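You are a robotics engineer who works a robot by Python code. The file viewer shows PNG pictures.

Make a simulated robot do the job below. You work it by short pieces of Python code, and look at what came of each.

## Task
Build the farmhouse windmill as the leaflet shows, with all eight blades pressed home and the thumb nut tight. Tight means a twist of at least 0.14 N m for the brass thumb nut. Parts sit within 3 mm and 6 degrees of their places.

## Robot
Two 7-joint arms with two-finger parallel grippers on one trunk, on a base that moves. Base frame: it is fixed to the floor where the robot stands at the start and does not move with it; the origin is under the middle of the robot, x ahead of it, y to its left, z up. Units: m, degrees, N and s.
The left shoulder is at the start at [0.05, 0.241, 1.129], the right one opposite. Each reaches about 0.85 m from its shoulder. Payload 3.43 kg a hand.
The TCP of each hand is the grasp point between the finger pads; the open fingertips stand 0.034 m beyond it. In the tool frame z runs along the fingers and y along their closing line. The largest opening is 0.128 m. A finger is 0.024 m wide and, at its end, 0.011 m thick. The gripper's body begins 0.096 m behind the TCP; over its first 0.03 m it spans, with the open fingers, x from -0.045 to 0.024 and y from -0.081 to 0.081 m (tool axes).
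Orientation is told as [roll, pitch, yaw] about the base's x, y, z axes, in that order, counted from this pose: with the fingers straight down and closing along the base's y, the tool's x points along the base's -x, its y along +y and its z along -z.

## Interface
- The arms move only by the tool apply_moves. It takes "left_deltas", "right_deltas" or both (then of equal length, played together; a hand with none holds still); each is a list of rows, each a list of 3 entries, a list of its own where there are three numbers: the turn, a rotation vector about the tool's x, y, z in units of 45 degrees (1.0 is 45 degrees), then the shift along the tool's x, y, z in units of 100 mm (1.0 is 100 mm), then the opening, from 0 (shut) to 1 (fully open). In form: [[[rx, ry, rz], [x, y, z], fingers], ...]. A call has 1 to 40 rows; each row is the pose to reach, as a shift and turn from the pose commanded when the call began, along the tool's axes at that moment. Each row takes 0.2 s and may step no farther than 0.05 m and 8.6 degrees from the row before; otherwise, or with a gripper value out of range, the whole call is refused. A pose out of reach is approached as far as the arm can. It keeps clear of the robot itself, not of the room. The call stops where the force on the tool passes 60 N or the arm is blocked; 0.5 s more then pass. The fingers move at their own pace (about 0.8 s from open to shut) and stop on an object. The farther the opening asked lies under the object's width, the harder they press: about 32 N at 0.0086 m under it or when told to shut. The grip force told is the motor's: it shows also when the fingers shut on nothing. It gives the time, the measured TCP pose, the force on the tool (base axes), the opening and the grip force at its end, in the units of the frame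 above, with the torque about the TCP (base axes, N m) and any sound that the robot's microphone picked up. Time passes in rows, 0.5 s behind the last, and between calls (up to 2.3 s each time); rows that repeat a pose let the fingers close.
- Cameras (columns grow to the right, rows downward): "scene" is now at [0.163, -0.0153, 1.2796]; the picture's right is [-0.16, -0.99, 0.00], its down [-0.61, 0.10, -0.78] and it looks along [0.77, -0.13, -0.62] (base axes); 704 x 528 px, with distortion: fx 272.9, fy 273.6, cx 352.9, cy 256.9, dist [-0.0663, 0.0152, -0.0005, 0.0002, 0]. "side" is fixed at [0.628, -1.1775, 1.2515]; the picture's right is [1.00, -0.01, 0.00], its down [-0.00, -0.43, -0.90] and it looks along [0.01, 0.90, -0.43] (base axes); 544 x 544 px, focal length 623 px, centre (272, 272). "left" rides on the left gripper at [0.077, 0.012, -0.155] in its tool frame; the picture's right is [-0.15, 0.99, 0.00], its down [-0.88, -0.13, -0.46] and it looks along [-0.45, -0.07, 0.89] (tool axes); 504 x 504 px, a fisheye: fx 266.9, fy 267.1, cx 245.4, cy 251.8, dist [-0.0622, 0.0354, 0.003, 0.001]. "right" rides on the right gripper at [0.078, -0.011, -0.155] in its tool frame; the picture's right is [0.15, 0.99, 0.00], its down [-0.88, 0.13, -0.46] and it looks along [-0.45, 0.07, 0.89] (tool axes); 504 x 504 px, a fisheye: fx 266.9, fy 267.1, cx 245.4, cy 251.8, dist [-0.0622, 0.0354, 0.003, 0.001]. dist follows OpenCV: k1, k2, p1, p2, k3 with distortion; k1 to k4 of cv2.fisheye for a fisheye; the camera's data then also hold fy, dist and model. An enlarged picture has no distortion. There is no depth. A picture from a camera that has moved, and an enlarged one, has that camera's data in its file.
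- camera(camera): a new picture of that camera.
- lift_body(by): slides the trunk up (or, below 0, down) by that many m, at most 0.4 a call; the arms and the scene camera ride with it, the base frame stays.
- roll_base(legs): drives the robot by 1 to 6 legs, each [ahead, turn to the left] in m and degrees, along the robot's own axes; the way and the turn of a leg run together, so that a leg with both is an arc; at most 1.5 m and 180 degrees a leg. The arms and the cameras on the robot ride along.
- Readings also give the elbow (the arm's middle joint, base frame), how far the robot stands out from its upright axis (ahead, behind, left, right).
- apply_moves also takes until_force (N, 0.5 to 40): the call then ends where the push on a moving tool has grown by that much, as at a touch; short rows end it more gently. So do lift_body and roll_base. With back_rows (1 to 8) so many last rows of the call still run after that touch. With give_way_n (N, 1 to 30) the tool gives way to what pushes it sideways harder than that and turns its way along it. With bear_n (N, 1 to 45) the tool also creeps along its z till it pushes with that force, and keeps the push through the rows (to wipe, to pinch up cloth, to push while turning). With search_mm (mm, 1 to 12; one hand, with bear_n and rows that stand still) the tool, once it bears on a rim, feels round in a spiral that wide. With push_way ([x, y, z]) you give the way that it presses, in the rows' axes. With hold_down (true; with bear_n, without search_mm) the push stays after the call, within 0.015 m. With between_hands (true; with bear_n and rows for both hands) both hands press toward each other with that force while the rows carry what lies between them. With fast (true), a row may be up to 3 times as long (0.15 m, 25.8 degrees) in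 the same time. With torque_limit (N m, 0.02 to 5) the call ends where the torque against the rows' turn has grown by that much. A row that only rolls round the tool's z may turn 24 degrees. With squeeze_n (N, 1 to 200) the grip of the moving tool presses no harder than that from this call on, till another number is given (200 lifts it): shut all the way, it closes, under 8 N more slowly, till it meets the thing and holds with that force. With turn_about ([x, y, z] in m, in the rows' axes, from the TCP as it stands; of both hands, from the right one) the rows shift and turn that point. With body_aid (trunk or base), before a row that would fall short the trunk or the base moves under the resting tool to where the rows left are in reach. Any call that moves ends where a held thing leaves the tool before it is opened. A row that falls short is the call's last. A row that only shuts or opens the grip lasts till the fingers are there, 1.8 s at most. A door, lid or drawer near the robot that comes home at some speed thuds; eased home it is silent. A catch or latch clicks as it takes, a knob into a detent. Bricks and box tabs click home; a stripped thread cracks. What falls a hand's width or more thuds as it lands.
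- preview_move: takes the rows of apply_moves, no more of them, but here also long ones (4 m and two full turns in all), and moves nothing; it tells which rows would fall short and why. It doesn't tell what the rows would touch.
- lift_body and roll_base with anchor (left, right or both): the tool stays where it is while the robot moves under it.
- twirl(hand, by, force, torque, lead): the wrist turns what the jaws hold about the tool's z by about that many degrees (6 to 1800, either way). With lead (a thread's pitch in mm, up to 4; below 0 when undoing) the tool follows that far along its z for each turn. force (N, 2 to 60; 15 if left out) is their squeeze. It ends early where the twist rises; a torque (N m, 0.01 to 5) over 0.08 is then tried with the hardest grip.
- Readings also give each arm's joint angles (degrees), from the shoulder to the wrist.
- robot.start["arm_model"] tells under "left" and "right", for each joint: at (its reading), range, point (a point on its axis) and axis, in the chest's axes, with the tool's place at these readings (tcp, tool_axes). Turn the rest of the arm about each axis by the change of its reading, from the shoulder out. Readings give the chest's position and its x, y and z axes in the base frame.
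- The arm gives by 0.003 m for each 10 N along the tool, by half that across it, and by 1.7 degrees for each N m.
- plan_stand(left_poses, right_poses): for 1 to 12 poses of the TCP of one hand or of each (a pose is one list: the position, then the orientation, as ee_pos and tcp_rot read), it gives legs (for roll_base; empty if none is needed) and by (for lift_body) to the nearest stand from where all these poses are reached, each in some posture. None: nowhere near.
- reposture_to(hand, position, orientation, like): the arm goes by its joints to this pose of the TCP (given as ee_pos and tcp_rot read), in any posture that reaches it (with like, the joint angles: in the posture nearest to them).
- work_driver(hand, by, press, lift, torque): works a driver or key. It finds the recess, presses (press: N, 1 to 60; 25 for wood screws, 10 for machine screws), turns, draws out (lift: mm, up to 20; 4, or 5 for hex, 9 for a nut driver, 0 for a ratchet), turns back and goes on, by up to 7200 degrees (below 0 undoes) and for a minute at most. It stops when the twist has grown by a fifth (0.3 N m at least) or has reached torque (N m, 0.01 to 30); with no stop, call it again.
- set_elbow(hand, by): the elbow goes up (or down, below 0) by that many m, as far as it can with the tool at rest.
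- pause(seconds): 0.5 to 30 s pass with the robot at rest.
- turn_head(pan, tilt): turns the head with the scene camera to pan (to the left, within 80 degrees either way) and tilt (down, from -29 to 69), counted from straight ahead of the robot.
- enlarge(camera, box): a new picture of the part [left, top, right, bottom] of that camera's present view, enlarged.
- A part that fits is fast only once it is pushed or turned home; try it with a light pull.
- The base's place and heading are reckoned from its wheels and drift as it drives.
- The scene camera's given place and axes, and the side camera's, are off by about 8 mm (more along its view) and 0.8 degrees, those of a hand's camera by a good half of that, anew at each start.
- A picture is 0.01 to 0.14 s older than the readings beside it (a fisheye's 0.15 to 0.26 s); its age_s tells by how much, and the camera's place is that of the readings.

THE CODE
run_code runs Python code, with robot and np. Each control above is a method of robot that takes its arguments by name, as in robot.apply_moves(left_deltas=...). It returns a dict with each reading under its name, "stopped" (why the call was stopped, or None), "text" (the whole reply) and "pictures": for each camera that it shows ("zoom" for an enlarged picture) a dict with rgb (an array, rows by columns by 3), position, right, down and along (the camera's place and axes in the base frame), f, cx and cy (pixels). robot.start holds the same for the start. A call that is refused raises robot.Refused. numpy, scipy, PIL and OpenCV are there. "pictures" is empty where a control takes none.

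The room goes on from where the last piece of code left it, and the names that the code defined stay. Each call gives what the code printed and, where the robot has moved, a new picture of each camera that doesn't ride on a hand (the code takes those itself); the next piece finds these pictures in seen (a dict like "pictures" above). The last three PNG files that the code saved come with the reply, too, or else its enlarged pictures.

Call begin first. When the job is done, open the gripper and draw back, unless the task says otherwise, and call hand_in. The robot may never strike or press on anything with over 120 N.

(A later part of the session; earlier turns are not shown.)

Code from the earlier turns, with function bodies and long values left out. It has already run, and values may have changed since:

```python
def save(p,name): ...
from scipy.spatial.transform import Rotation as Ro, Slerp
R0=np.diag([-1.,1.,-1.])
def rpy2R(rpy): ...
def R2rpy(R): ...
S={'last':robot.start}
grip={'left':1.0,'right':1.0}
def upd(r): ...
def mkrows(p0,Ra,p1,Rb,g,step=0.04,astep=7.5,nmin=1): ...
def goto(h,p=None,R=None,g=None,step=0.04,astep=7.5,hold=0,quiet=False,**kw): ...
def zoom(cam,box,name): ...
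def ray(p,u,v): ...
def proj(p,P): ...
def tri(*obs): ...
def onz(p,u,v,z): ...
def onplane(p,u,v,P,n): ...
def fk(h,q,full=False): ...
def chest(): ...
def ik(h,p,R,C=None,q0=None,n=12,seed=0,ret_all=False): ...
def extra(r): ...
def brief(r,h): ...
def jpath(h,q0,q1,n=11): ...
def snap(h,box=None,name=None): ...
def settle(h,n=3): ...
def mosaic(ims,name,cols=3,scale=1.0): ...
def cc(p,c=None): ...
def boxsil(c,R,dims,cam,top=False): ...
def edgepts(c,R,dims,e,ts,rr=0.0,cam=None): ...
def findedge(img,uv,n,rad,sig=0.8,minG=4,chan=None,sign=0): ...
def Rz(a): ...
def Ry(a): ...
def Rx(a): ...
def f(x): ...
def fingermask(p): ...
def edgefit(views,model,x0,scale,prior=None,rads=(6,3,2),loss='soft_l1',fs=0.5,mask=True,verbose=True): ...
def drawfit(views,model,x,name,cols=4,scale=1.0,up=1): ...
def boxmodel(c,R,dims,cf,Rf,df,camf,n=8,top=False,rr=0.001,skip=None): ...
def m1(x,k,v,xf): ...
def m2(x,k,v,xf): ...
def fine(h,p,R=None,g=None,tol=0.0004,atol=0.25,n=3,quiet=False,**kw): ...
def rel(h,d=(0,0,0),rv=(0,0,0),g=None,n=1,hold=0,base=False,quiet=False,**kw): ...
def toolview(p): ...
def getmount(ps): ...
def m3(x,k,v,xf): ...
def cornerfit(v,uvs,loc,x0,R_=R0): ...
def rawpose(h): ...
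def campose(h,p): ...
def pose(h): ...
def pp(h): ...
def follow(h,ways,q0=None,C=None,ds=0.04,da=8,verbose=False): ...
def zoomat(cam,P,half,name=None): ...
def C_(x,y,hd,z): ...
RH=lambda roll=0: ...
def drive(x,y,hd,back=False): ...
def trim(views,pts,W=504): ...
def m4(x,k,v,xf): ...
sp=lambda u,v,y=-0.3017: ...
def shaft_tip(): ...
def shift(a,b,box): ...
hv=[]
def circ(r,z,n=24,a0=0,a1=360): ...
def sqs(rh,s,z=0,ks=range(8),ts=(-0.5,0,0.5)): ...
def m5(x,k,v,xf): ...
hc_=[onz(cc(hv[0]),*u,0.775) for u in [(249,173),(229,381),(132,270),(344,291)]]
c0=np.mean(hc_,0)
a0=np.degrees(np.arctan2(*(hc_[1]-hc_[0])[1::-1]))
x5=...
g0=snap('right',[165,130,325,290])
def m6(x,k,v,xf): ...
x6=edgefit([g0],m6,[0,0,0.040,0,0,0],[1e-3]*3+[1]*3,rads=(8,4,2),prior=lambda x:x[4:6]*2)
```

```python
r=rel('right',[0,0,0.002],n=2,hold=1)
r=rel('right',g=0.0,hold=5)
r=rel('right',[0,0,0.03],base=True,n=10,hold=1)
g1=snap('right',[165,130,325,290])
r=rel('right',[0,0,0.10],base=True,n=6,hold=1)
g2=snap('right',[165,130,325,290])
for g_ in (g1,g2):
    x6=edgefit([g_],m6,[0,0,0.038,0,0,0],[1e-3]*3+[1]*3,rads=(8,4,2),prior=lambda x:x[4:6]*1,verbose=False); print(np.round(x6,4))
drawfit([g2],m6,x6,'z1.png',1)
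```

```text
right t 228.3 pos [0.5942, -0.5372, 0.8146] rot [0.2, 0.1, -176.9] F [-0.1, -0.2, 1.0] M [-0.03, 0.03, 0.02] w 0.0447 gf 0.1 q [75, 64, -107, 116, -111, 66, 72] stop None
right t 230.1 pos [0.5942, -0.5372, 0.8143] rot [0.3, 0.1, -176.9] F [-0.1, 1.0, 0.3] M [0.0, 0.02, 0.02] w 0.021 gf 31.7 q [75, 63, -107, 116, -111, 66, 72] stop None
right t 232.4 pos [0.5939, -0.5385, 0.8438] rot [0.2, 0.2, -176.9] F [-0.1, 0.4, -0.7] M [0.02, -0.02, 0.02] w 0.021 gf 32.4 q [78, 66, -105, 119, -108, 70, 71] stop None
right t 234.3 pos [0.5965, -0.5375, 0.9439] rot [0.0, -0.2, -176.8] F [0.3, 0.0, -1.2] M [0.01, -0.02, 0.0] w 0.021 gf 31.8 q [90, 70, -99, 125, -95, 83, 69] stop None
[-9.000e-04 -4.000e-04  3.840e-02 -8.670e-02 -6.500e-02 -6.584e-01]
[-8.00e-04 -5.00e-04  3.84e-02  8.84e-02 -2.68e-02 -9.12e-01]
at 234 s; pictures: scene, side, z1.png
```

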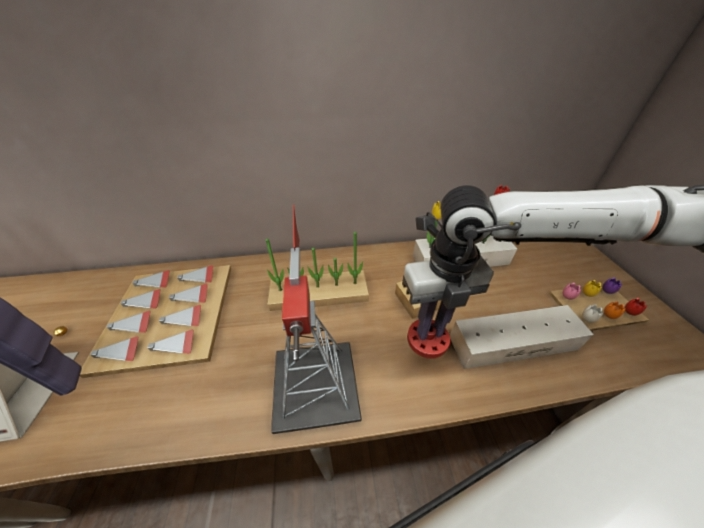

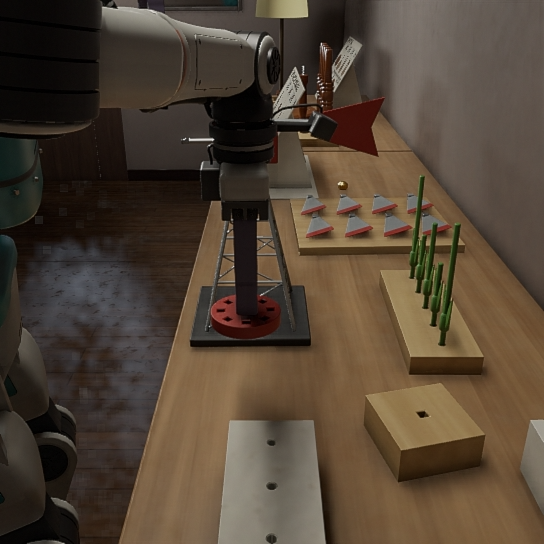

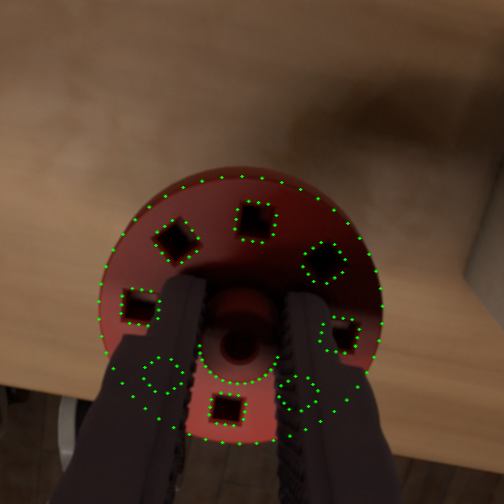

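```python
r=rel('right',[0,0,0.05],base=True,n=3)
r=upd(robot.roll_base(legs=[[-0.40,0.0]])); brief(r,'right'); print(r['robot x, y, heading'])
_=follow('right',[([0.30,-0.52,1.0],[0,0,180]),([0.36,-0.40,1.0],Ry(-45)@Rz(180)@R0),([0.40,-0.30,1.05],RH(180)),([0.50,-0.30,1.05],RH(180))],verbose=True)
```

```text
right t 235.2 pos [0.5961, -0.5381, 0.9926] rot [0.0, -0.2, -176.8] F [-0.1, -0.2, -1.8] M [0.02, -0.01, 0.01] w 0.021 gf 32.5 q [94, 70, -94, 125, -88, 90, 69] stop None
right t 238.1 pos [0.2169, -0.6597, 0.994] rot [0.1, -0.4, -177.4] F [-0.6, -0.3, -1.0] M [-0.02, 0.04, 0.02] w 0.021 gf 31.9 q [94, 70, -94, 125, -88, 90, 69] stop None
[-0.2127, -0.4875, 16.8]
(np.float64(23.4), np.float64(0.0), array([ 95,  39, -94,  97, -87,  89,  74]), array([ 0.2 , -0.8 ,  1.24]))
(np.float64(28.8), np.float64(0.0), array([  95,   18, -106,  101, -132,   85,  106]), array([ 0.21, -0.69,  1.24]))
(np.float64(1.9), np.float64(0.0), array([  92,  -10, -128,   75, -162,   96,  126]), array([ 0.17, -0.55,  1.22]))
(np.float64(1.5), np.float64(0.0), array([  89,  -11, -131,   52, -162,   76,  123]), array([ 0.17, -0.54,  1.2 ]))
at 238 s; pictures: scene, side
```

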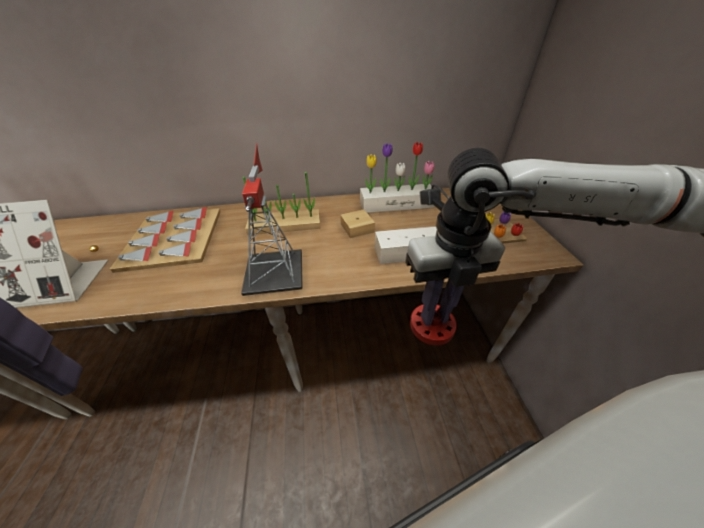

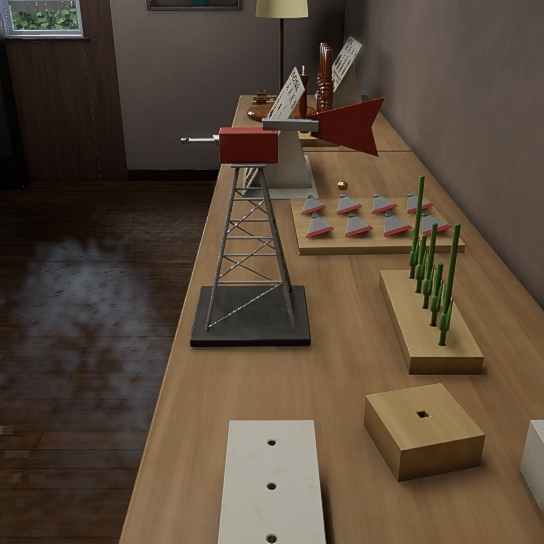

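```python
sol=ik('right',[0.33,-0.45,1.03],RH(180),q0=[80,10,-100,90,10,-80,-50],n=1); print(sol)
jpath('right',S['last']['right_joint angles'],sol[1])
_=follow('right',[([0.40,-0.30,1.05],RH(180)),([0.50,-0.30,1.05],RH(180))],q0=sol[1],verbose=True)
print(R2rpy(RH(180)))
```

```text
(np.float64(15.2), array([  44.,   24.,  -80.,  113.,  -44., -100.,  -96.]), array([ 0.131, -0.748,  1.015]))
[ 0.216 -0.66   0.992] [ 0.1  -0.94  1.23] [-0.01 -0.   -1.  ]
[ 0.207 -0.561  0.983] [ 0.12 -0.92  1.22] [ 0.04  0.32 -0.95]
[ 0.193 -0.471  0.998] [ 0.14 -0.9   1.21] [ 0.07  0.61 -0.79]
[ 0.185 -0.395  1.032] [ 0.15 -0.88  1.19] [ 0.13  0.82 -0.55]
[ 0.19  -0.341  1.076] [ 0.16 -0.86  1.17] [ 0.22  0.94 -0.27]
[ 0.211 -0.31   1.118] [ 0.17 -0.84  1.14] [0.36 0.93 0.  ]
[ 0.246 -0.304  1.147] [ 0.17 -0.82  1.12] [0.54 0.81 0.21]
[ 0.287 -0.32   1.153] [ 0.17 -0.8   1.09] [0.74 0.6  0.32]
[ 0.323 -0.353  1.134] [ 0.16 -0.78  1.07] [0.9  0.31 0.32]
[ 0.341 -0.398  1.091] [ 0.15 -0.76  1.04] [0.98 0.   0.2 ]
[ 0.333 -0.45   1.035] [ 0.13 -0.75  1.02] [ 0.96 -0.3   0.01]
(np.float64(16.9), np.float64(0.0), array([ 54,  -2, -75,  75, -39, -88, -94]), array([ 0.14, -0.6 ,  1.04]))
(np.float64(17.5), np.float64(0.0), array([ 61,  -5, -72,  52, -36, -71, -87]), array([ 0.15, -0.58,  1.08]))
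solution.py:74: UserWarning: Gimbal lock detected. Setting third angle to zero since it is not possible to uniquely determine all angles.
[180.  90.   0.]
at 238 s; pictures: none, as the robot has not moved
```

```python
import warnings; warnings.filterwarnings('ignore')
r=goto('left',[0.02,-0.05,1.15],None)
def repost(h,p,R,like):
    R=np.array(R,float); R=rpy2R(R) if R.shape==(3,) else R
    r=upd(robot.reposture_to(hand=h,position=[float(x) for x in p],orientation=[float(x) for x in R2rpy(R)],like=[float(x) for x in like])); brief(r,h); return r
r=repost('right',[0.33,-0.45,1.03],RH(180),sol[1]); pp('right')
r=goto('right',[0.38,-0.36,1.0],RH(180),hold=3)
r=upd(robot.turn_head(pan=-3,tilt=30))
g3=snap('right',[165,130,325,290])
x6=edgefit([g3],m6,[0,0,0.038,0,0,0],[1e-3]*3+[1]*3,rads=(8,4,2),prior=lambda x:x[4:6]*1,verbose=False); print(np.round(x6,4))
p=snap('right',[100,80,400,380],'z1.png')
```

```text
left t 239.5 pos [0.0172, -0.0524, 1.1483] rot [-0.2, -0.1, 16.7] F [-1.6, -0.8, 0.6] M [-0.02, 0.02, -0.01] w 0.1279 gf 0.0 q [148, 72, -124, 117, -66, 102, -138] stop None
Traceback (most recent call last):
  File "code54", line 7, in <module>
    r=repost('right',[0.33,-0.45,1.03],RH(180),sol[1]); pp('right')
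  File "code54", line 6, in repost
    r=upd(robot.reposture_to(hand=h,position=[float(x) for x in p],orientation=[float(x) for x in R2rpy(R)],like=[float(x) for x in like])); brief(r,h); return r
          ~~~~~~~~~~~~~~~~~~^^^^^^^^^^^^^^^^^^^^^^^^^^^^^^^^^^^^^^^^^^^^^^^^^^^^^^^^^^^^^^^^^^^^^^^^^^^^^^^^^^^^^^^^^^^^^^^^^^^^^^^^^^^^^^
Refused: it found no way there; nothing moved
at 240 s; pictures: scene, side
```

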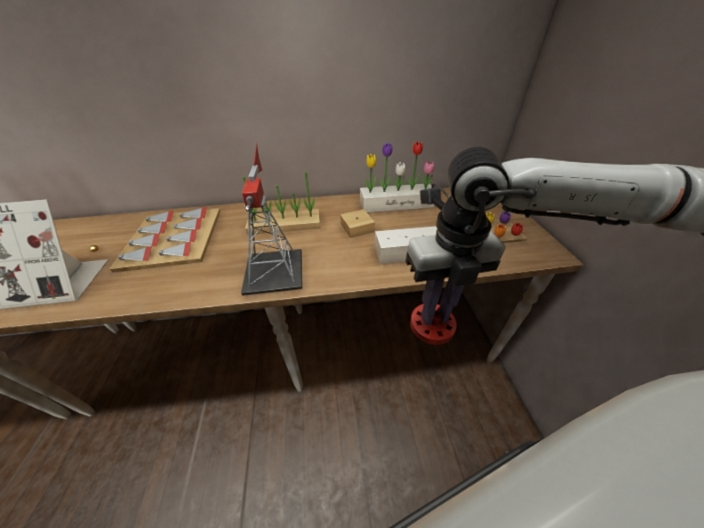

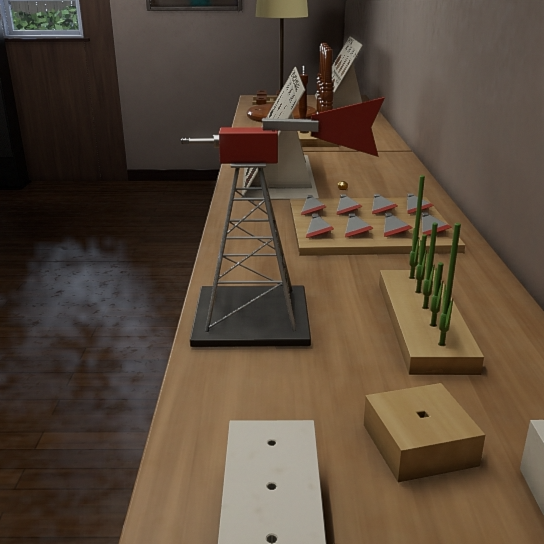

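```python
def jmove(h,q1,parts=(1.0,)):
    q0=np.array(S['last'][h+'_joint angles']); q1=np.array(q1,float)
    for s in parts:
        q=q0*(1-s)+q1*s; c,Rc=chest(); p,R=fk(h,q); U,_,Vt=np.linalg.svd(Rc@R)
        r=repost(h,Rc@p+c,U@Vt,q)
    return r
r=jmove('right',sol[1],(0.33,0.66,1.0)); pp('right')
r=goto('right',[0.38,-0.36,1.0],RH(180),hold=3)
r=upd(robot.turn_head(pan=-3,tilt=30))
g3=snap('right',[165,130,325,290])
x6=edgefit([g3],m6,[0,0,0.038,0,0,0],[1e-3]*3+[1]*3,rads=(8,4,2),prior=lambda x:x[4:6]*1,verbose=False); print(np.round(x6,4))
p=snap('right',[100,80,400,380],'z1.png')
```

```text
right t 241.8 pos [0.1851, -0.3765, 1.046] rot [-53.3, 38.1, -148.4] F [0.5, -0.4, -1.8] M [-0.02, -0.02, -0.03] w 0.021 gf 32.2 q [79, 55, -90, 121, -73, 27, 15] stop None
Traceback (most recent call last):
  File "code55", line 8, in <module>
    r=jmove('right',sol[1],(0.33,0.66,1.0)); pp('right')
  File "code55", line 6, in jmove
    r=repost(h,Rc@p+c,U@Vt,q)
  File "code54", line 6, in repost
    r=upd(robot.reposture_to(hand=h,position=[float(x) for x in p],orientation=[float(x) for x in R2rpy(R)],like=[float(x) for x in like])); brief(r,h); return r
          ~~~~~~~~~~~~~~~~~~^^^^^^^^^^^^^^^^^^^^^^^^^^^^^^^^^^^^^^^^^^^^^^^^^^^^^^^^^^^^^^^^^^^^^^^^^^^^^^^^^^^^^^^^^^^^^^^^^^^^^^^^^^^^^^
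Refused: it found no way there; nothing moved
at 242 s; pictures: scene, side
```

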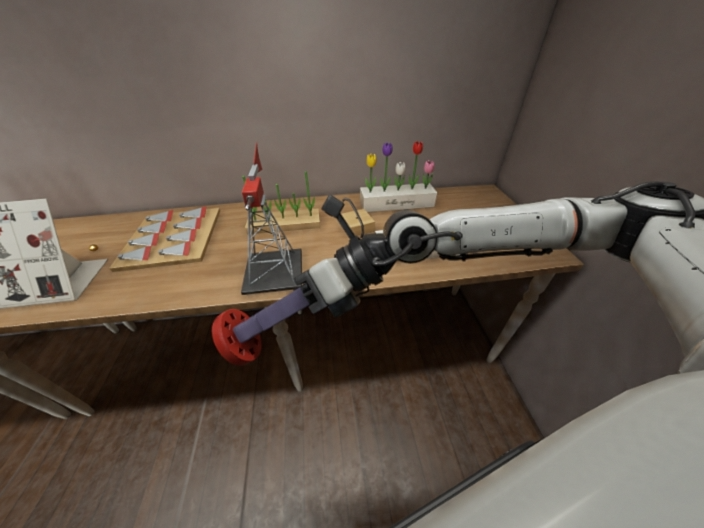

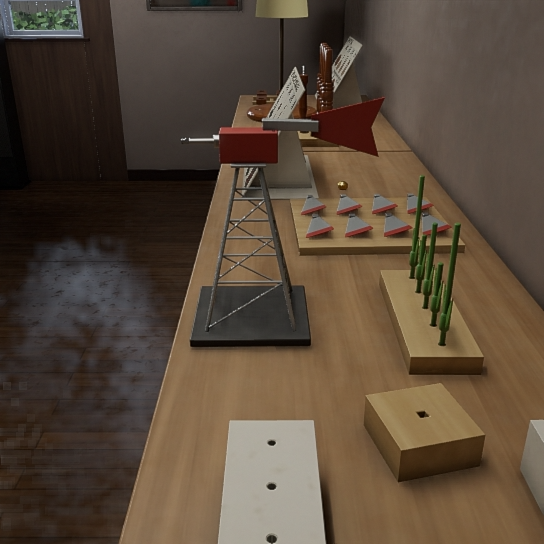

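```python
def preview(h,ways):
    p0,Ra=pose(h); rows=[]
    for p1,R1 in ways:
        R1=np.array(R1,float); R1=rpy2R(R1) if R1.shape==(3,) else R1
        rows.append([list(map(float,np.degrees(Ro.from_matrix(Ra.T@R1).as_rotvec())/45)),list(map(float,Ra.T@(np.array(p1)-p0)/0.1)),float(grip[h])])
    r=robot.preview_move(**{h+'_deltas':rows}); print(r['text']); return r
_=preview('right',[([0.38,-0.36,1.0],RH(180)),([0.42,-0.30,1.05],RH(180)),([0.50,-0.30,1.05],RH(180))])
_=preview('right',[([0.38,-0.36,1.0],RH(135)),([0.42,-0.30,1.05],RH(135)),([0.50,-0.30,1.05],RH(135))])
_=follow('right',[([0.38,-0.36,1.0],RH(180)),([0.42,-0.30,1.05],RH(180)),([0.50,-0.30,1.05],RH(180))],verbose=True)
```

```text
every row is in reach
every row is in reach
(np.float64(0.0), np.float64(26.0), array([  97,  -12, -144,   86, -153,   98,  144]), array([ 0.17, -0.54,  1.24]))
(np.float64(5.9), np.float64(0.0), array([  97,  -15, -137,   71, -153,   89,  132]), array([ 0.16, -0.53,  1.24]))
(np.float64(7.4), np.float64(0.0), array([  91,  -14, -137,   52, -157,   74,  126]), array([ 0.16, -0.53,  1.21]))
at 242 s; pictures: scene, side
```

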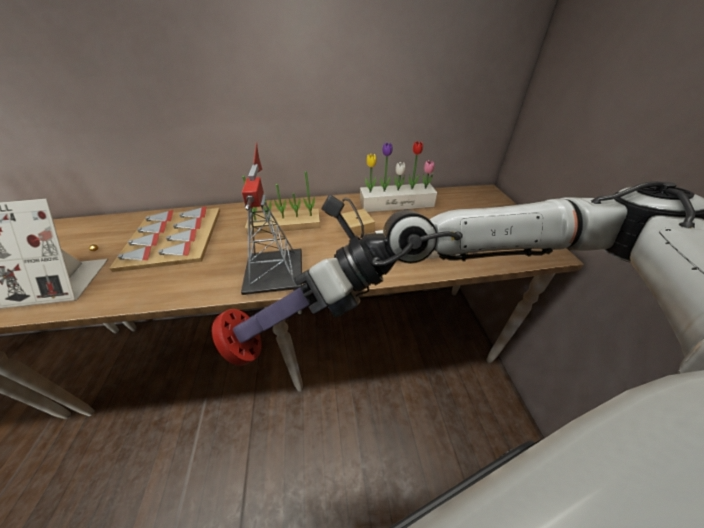

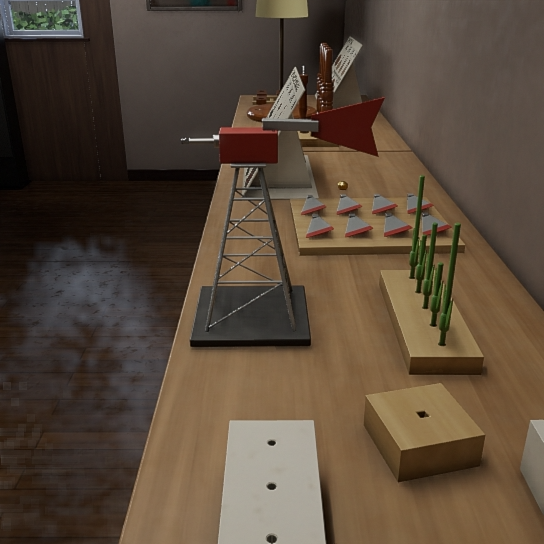

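```python
r=goto('right',[0.40,-0.36,1.0],RH(180),hold=3,astep=6); pp('right')
r=upd(robot.turn_head(pan=-3,tilt=30))
g3=snap('right',[165,130,325,290])
x6=edgefit([g3],m6,[0,0,0.038,0,0,0],[1e-3]*3+[1]*3,rads=(8,4,2),prior=lambda x:x[4:6]*1,verbose=False); print(np.round(x6,4))
p=snap('right',[100,80,400,380],'z1.png')
```

```text
right t 248.0 pos [0.4003, -0.3603, 1.0025] rot [-41.0, 89.8, 139.0] F [-0.6, 0.2, -1.7] M [0.01, 0.04, 0.01] w 0.021 gf 31.1 q [79, 4, -118, 83, -3, -100, -60] stop None
right cam-pose [ 0.402  -0.359   1.0017] [-46.04  89.87 133.96]
[-0.0014 -0.0004  0.0385 -0.1067 -0.1777  0.3311]
at 249 s; pictures: scene, side, z1.png
```

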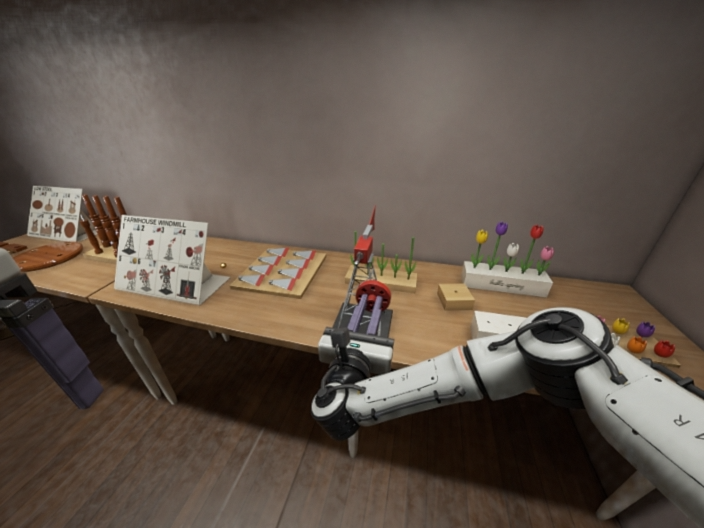

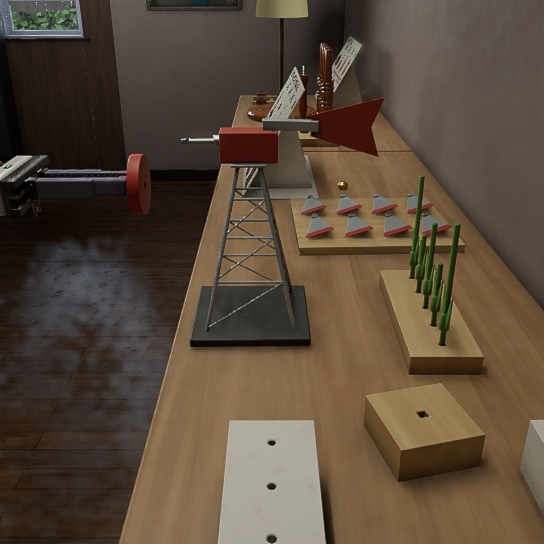

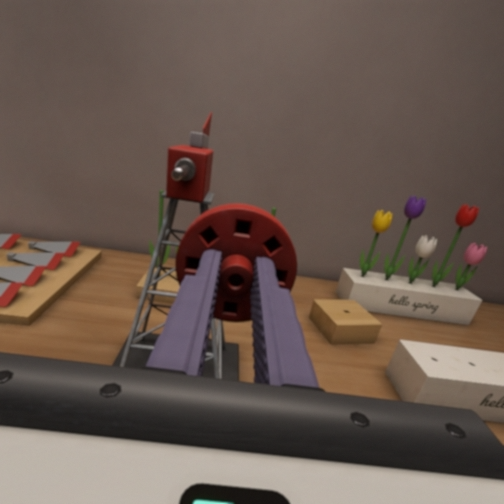

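```python
fv=[]
for P_ in ([0.41,-0.38,1.01],[0.42,-0.30,0.985],[0.41,-0.22,1.01]):
    r=goto('right',P_,RH(180),hold=3,step=0.02)
    fv.append(zoomat('right',[0.55,-0.302,1.055],48))
mosaic(fv,'m.png',3)
```

```text
right t 250.3 pos [0.4097, -0.3798, 1.0089] rot [-156.6, 89.9, 23.3] F [-0.7, 0.4, -0.3] M [0.0, 0.07, 0.01] w 0.021 gf 31.7 q [80, 8, -118, 87, -4, -99, -60] stop None
right t 252.0 pos [0.4185, -0.3003, 0.9844] rot [5.6, 89.6, -174.5] F [-0.7, -0.2, -0.3] M [-0.04, 0.06, -0.03] w 0.021 gf 32.3 q [74, -7, -117, 62, -3, -91, -61] stop None
right t 253.3 pos [0.4132, -0.2511, 1.0003] rot [5.1, 89.5, -174.9] F [-0.5, -0.2, -0.5] M [0.01, 0.05, 0.03] w 0.021 gf 31.9 q [73, -17, -115, 49, -2, -86, -65] stop None right hand out of reach, approached as far as the arm can: row 4 (row 4: the arm would meet the robot's body; short by 0.017 m and 0.0 degrees)
at 253 s; pictures: scene, side, m.png
```

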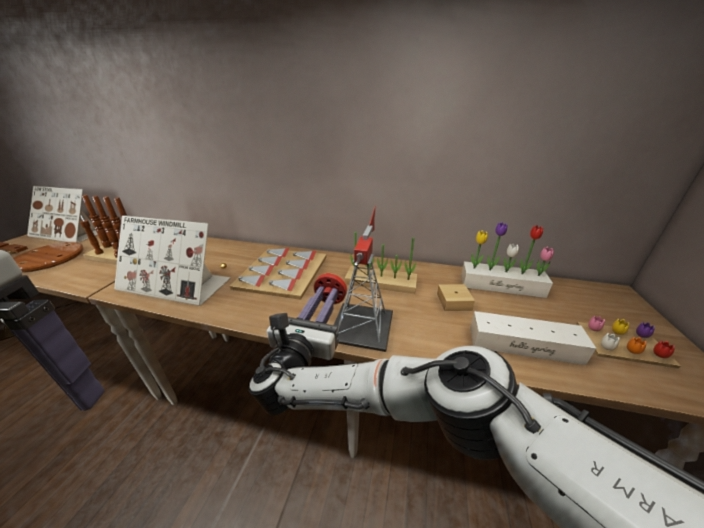

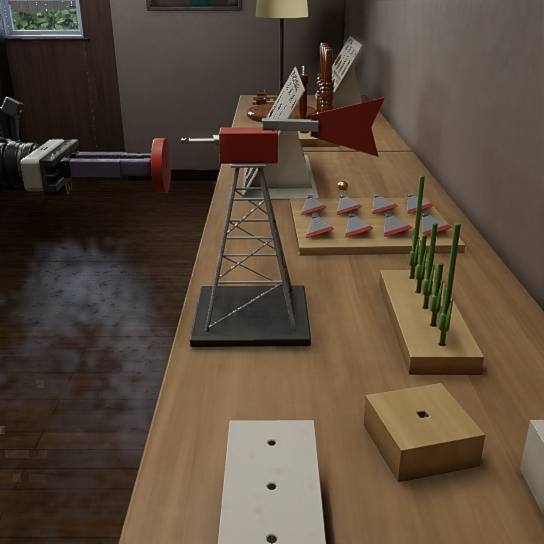

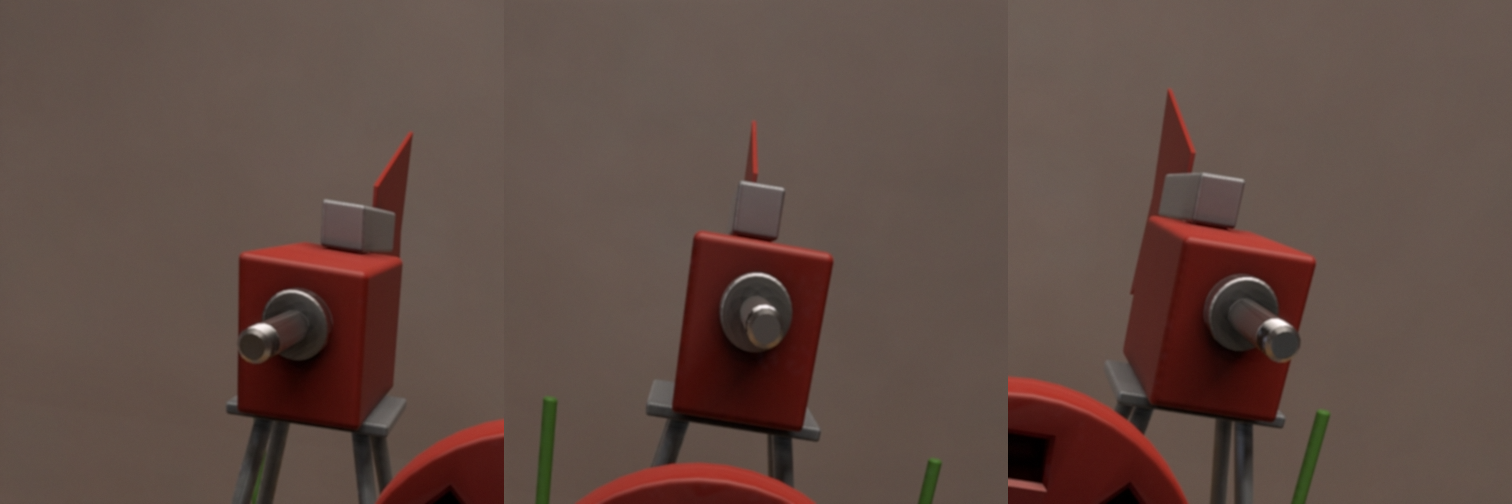

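```python
tip=trim(fv,[(253,346),(765,327),(1282,343)]); col=trim(fv,[(292,326),(756,314),(1243,314)]); vt=trim(fv,[(411,133),(754,122),(1170,90)]); bf=trim(fv,[(342,226),(758,211),(1220,201)])
tl=trim(fv,[(241,254),(697,232),(1186,238)]); tr=trim(fv,[(367,274),(833,255),(1314,258)])
for q in (tip,col,vt,bf,tl,tr): print(q)
for q in (col,vt,bf): d=q[0]-tip[0]; print(np.degrees(np.arctan2(d[1],d[0])),np.degrees(np.arctan2(d[2],d[0])))
```

```text
(array([ 0.5027, -0.3055,  1.048 ]), [0.0013, 0.0011, 0.0008])
(array([ 0.5462, -0.3046,  1.048 ]), [0.0012, 0.0008, 0.0009])
(array([ 0.7854, -0.3013,  1.1078]), [0.0013, 0.0013, 0.0008])
(array([ 0.6149, -0.3038,  1.0718]), [0.0013, 0.0013, 0.001])
(array([ 0.5565, -0.2876,  1.0633]), [0.0014, 0.0013, 0.0006])
(array([ 0.5581, -0.3222,  1.0634]), [0.0014, 0.001, 0.0007])
1.185260818622413 0.0
0.8511657984788958 11.943804125330107
0.8680514497455323 11.97613244420338
at 253 s; pictures: none, as the robot has not moved
```

```python
Rt=Rz(0.9)@RH(180)
T=tip[0]-Rt@np.array([-0.001,-0.0004,0.0545+0.010]); print(T)
r=goto('right',T+[-0.02,0,0],Rt,hold=3,step=0.02); pp('right')
r=goto('right',T,Rt,hold=3,step=0.007); pp('right')
s1=zoomat('side',[0.505,-0.31,1.045],48,'z1.png')
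s2=zoomat('scene',[0.52,-0.305,1.05],33,'z2.png')
h1=snap('right',[165,130,325,290],'z3.png')
```

```text
[ 0.43821424 -0.30691307  1.049     ]
right t 254.8 pos [0.4172, -0.3088, 1.0506] rot [-132.6, 89.7, 48.3] F [0.5, -0.8, -0.8] M [-0.01, 0.03, -0.04] w 0.021 gf 31.9 q [82, -2, -114, 75, 0, -94, -65] stop None
right cam-pose [ 0.4169 -0.3084  1.0494] [-134.8    89.66   45.95]
right t 256.3 pos [0.438, -0.3066, 1.0491] rot [126.4, 90.0, -52.6] F [-0.9, 0.6, -0.9] M [0.01, 0.03, -0.01] w 0.021 gf 32.0 q [82, -2, -114, 70, 0, -90, -66] stop None
right cam-pose [ 0.4393 -0.3065  1.0495] [160.28  89.84 -18.58]
at 256 s; pictures: scene, side, z1.png, z2.png, z3.png
```

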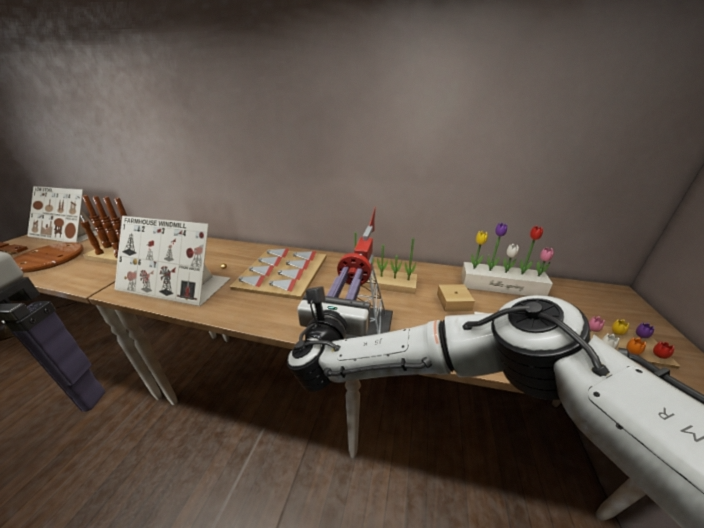

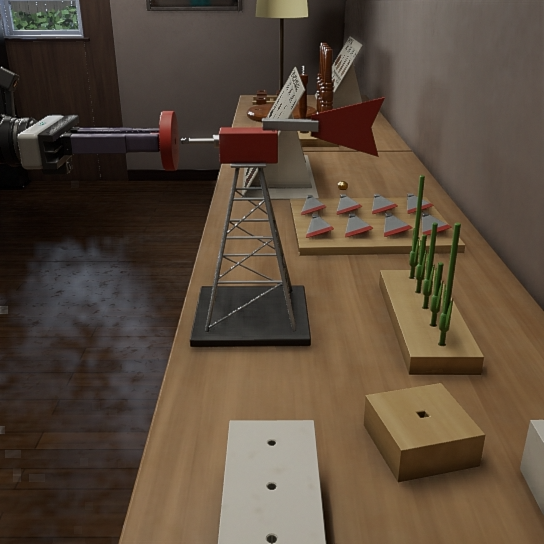

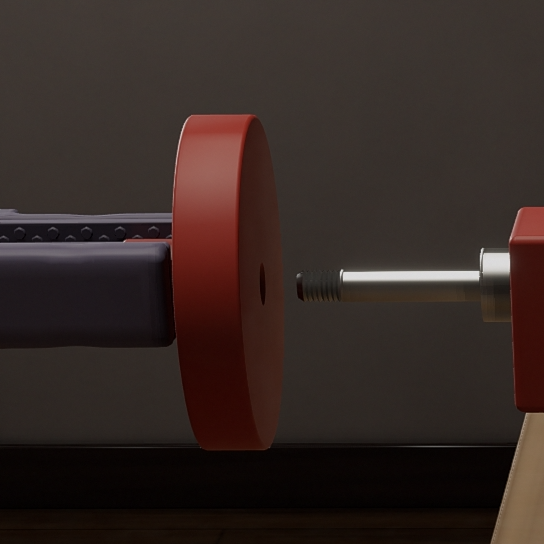

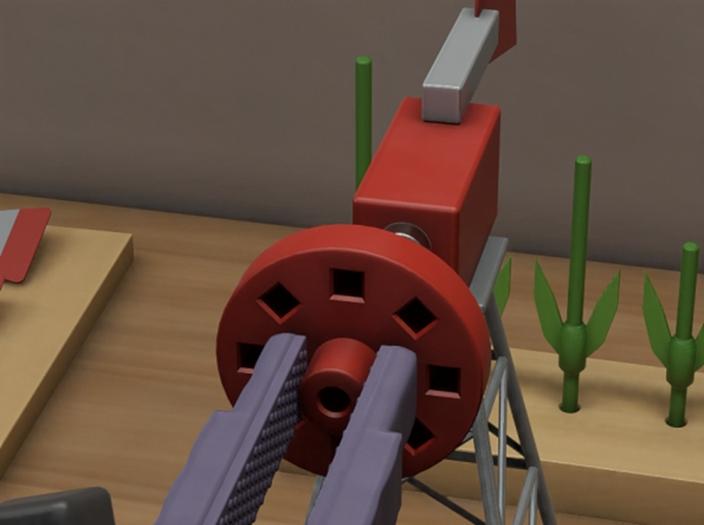

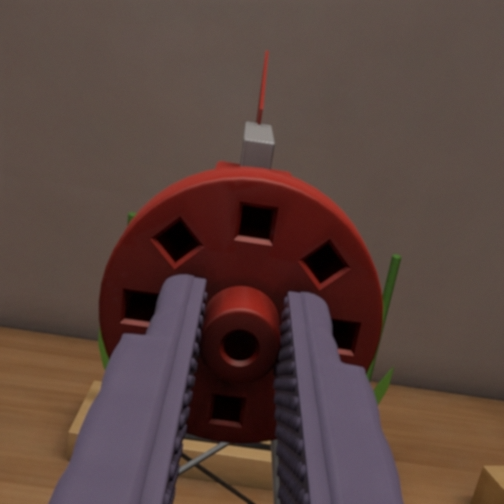

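```python
c1=cc(h1)
print(onplane(c1,266,53,vt[0],[1,0,0])-vt[0], onplane(c1,257.5,141,bf[0],[1,0,0])-bf[0])
def fwd(h,d,F,step=0.001,**kw):
    n=int(np.clip(np.ceil(abs(d)/step),1,40))
    return rel(h,[0,0,d],n=n,until_force=F,**kw)
r=fwd('right',0.022,4); pp('right')
s1=zoomat('side',[0.505,-0.31,1.045],48,'z1.png')
```

```text
[-1.11022302e-16  4.69812818e-04 -9.65813115e-04] [0.         0.00071534 0.00695806]
right t 261.1 pos [0.4605, -0.3055, 1.0493] rot [140.2, 89.9, -38.8] F [-0.4, 0.0, -1.0] M [0.01, 0.05, -0.02] w 0.021 gf 32.1 q [81, -3, -113, 65, -1, -86, -66] stop None
right cam-pose [ 0.4604 -0.3042  1.0479] [145.11  89.81 -33.85]
at 261 s; pictures: scene, side, z1.png
```

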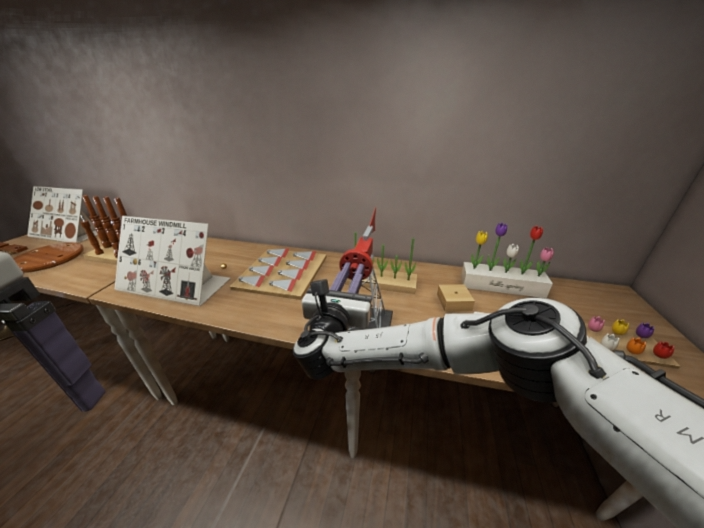

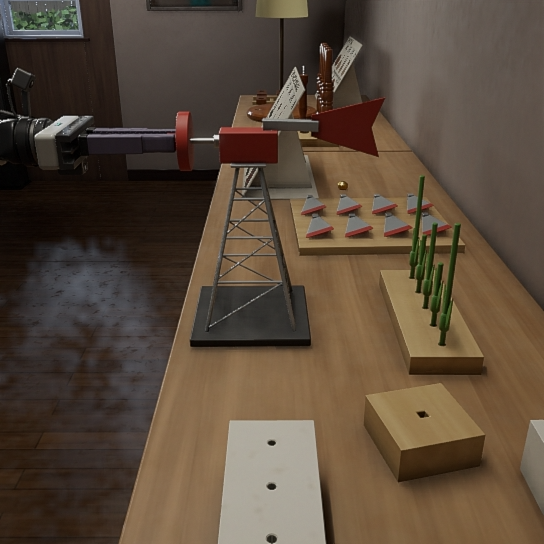

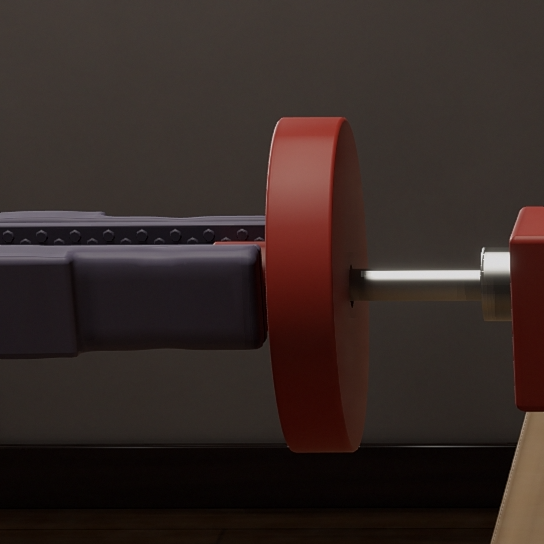

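```python
r=fwd('right',0.037,4); pp('right')
s1=zoomat('side',[0.535,-0.31,1.045],48,'z1.png')
```

```text
right t 268.8 pos [0.4933, -0.3044, 1.0493] rot [128.8, 89.8, -50.3] F [-0.5, 0.0, -1.4] M [0.0, 0.04, -0.04] w 0.021 gf 31.5 q [80, -4, -113, 56, -1, -78, -66] stop stopped in row 36 (right hand): the force on the tool changed by as much as was asked; the commanded pose now lies on the row's line, as far along as the tool got stopped in row 36 (right hand): the force on the tool changed by as much as was asked; the commanded pose now lies on the row's line, as far along as the tool got
right cam-pose [ 0.4933 -0.3038  1.0481] [137.03  89.81 -41.92]
at 269 s; pictures: scene, side, z1.png
```

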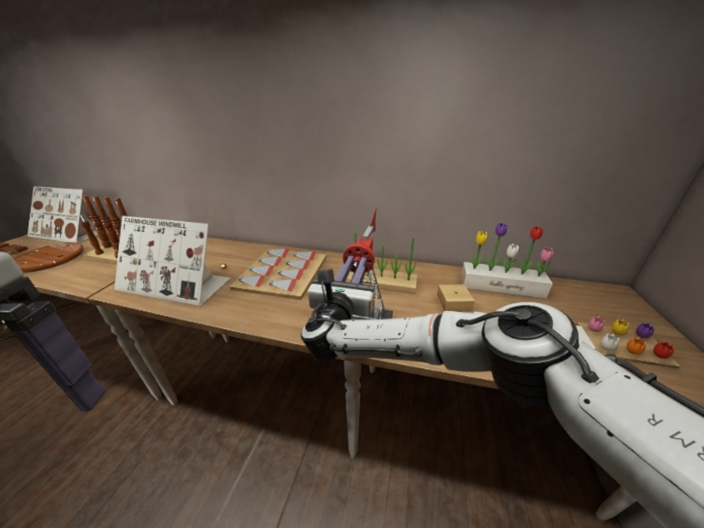

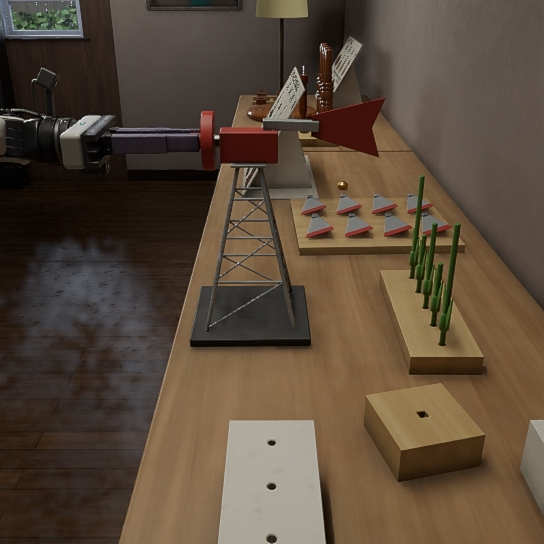

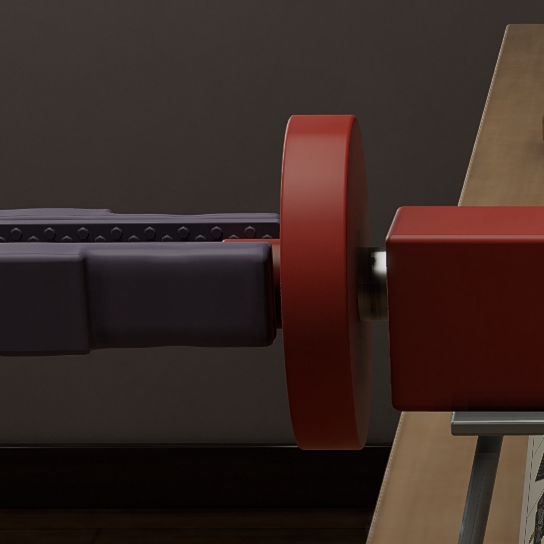

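```python
r=rel('right',g=0.35,hold=4)
r=rel('right',[0,0,-0.07],n=7,hold=2); pp('right')
s1=zoomat('side',[0.535,-0.31,1.045],48,'z1.png')
h1=snap('right',[185,135,305,255],'z2.png')
```

```text
right t 270.3 pos [0.4922, -0.3045, 1.0505] rot [127.2, 89.9, -52.0] F [0.4, -0.1, -0.2] M [-0.04, -0.03, 0.0] w 0.0453 gf 0.1 q [80, -4, -113, 56, -1, -78, -66] stop None
right t 272.2 pos [0.4226, -0.3073, 1.0502] rot [127.7, 89.9, -51.4] F [-0.4, -1.0, 0.3] M [-0.01, 0.0, 0.01] w 0.0453 gf 0.0 q [81, -2, -112, 74, -2, -93, -67] stop None
right cam-pose [ 0.4228 -0.3062  1.0498] [139.52  89.82 -39.36]
at 272 s; pictures: scene, side, z1.png, z2.png
```

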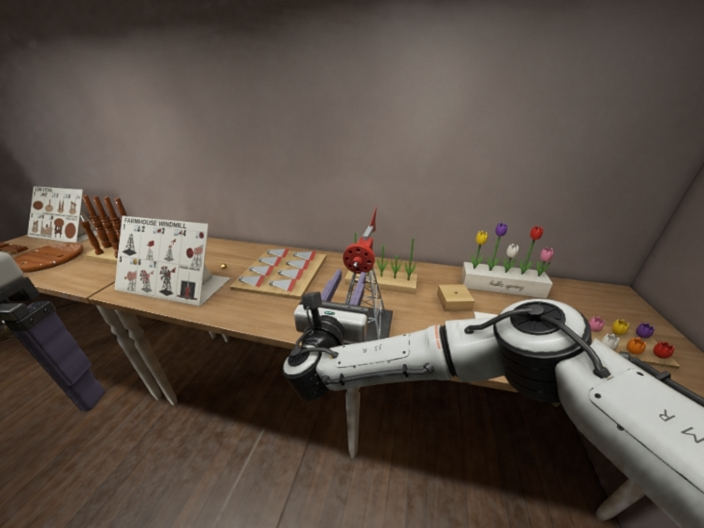

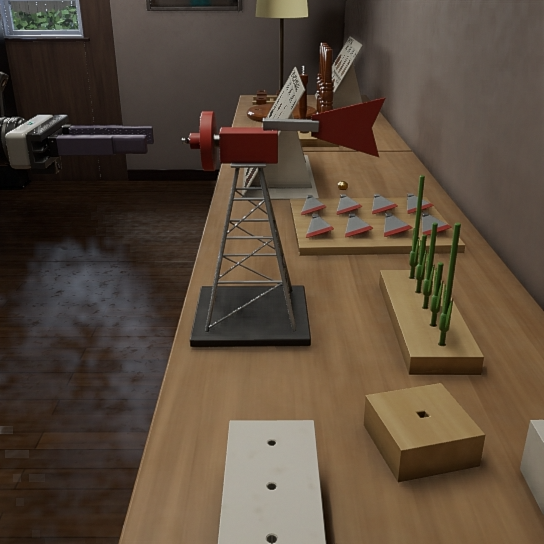

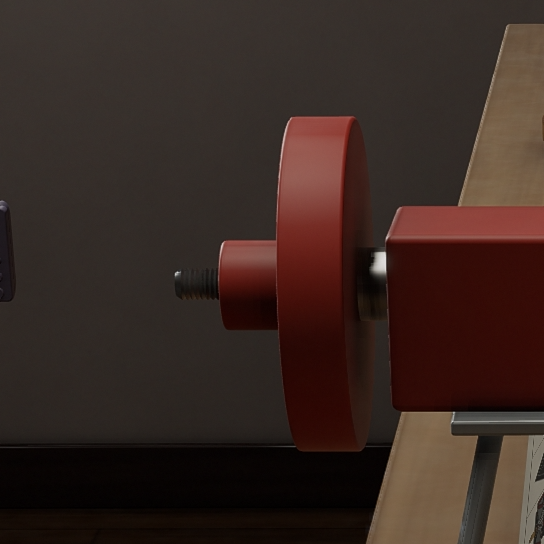

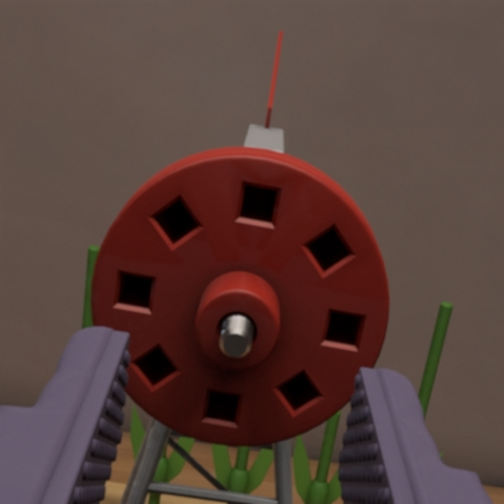

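```python
r=goto('right',[0.33,-0.45,1.03],RH(180))
a=zoom('side',[230,55,360,205],'z1.png'); b=zoom('scene',[105,200,255,312],'z2.png')
def rob2w(p):
    X,Y,H=S['last']['robot x, y, heading']; return np.array([X,Y,0])+Rz(H)@np.array(p,float)
qt=[-30,14,0,100,0,-70,0]
for qq in (qt,[-30,14,0,100,0,70,0],[-30,14,0,100,90,-70,0],[-30,14,0,100,90,70,0]):
    p,R,pts=fk('right',qq,True); print(qq,np.round(p,3),np.round(R,2).T.tolist(),np.round(pts[3],2),np.round(pts[5],2))
print(S['last']['right_joint angles'])
```

```text
right t 273.7 pos [0.328, -0.4517, 1.0326] rot [26.3, 89.6, -153.7] F [0.3, -0.6, 0.5] M [0.02, 0.03, 0.0] w 0.0453 gf 0.0 q [74, 21, -113, 114, -17, -115, -69] stop None
[-30, 14, 0, 100, 0, -70, 0] [ 0.195 -0.358 -0.623] [[-0.99, -0.12, 0.01], [-0.12, 0.97, -0.21], [0.01, -0.21, -0.98]] [-0.08 -0.32 -0.27] [ 0.19 -0.31 -0.39]
[-30, 14, 0, 100, 0, 70, 0] [ 0.34  -0.252 -0.218] [[0.77, -0.04, -0.64], [-0.12, 0.97, -0.21], [0.63, 0.24, 0.74]] [-0.08 -0.32 -0.27] [ 0.19 -0.31 -0.39]
[-30, 14, 0, 100, 90, -70, 0] [ 0.24  -0.09  -0.467] [[-0.92, 0.29, 0.25], [0.33, 0.24, 0.91], [0.21, 0.93, -0.32]] [-0.08 -0.32 -0.27] [ 0.19 -0.31 -0.39]
[-30, 14, 0, 100, 90, 70, 0] [ 0.294 -0.52  -0.374] [[0.84, 0.37, -0.4], [0.33, 0.24, 0.91], [0.43, -0.9, 0.08]] [-0.08 -0.32 -0.27] [ 0.19 -0.31 -0.39]
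[74.3, 21.4, -112.6, 113.8, -16.8, -114.8, -69.4]
at 274 s; pictures: scene, side, z1.png, z2.png
```

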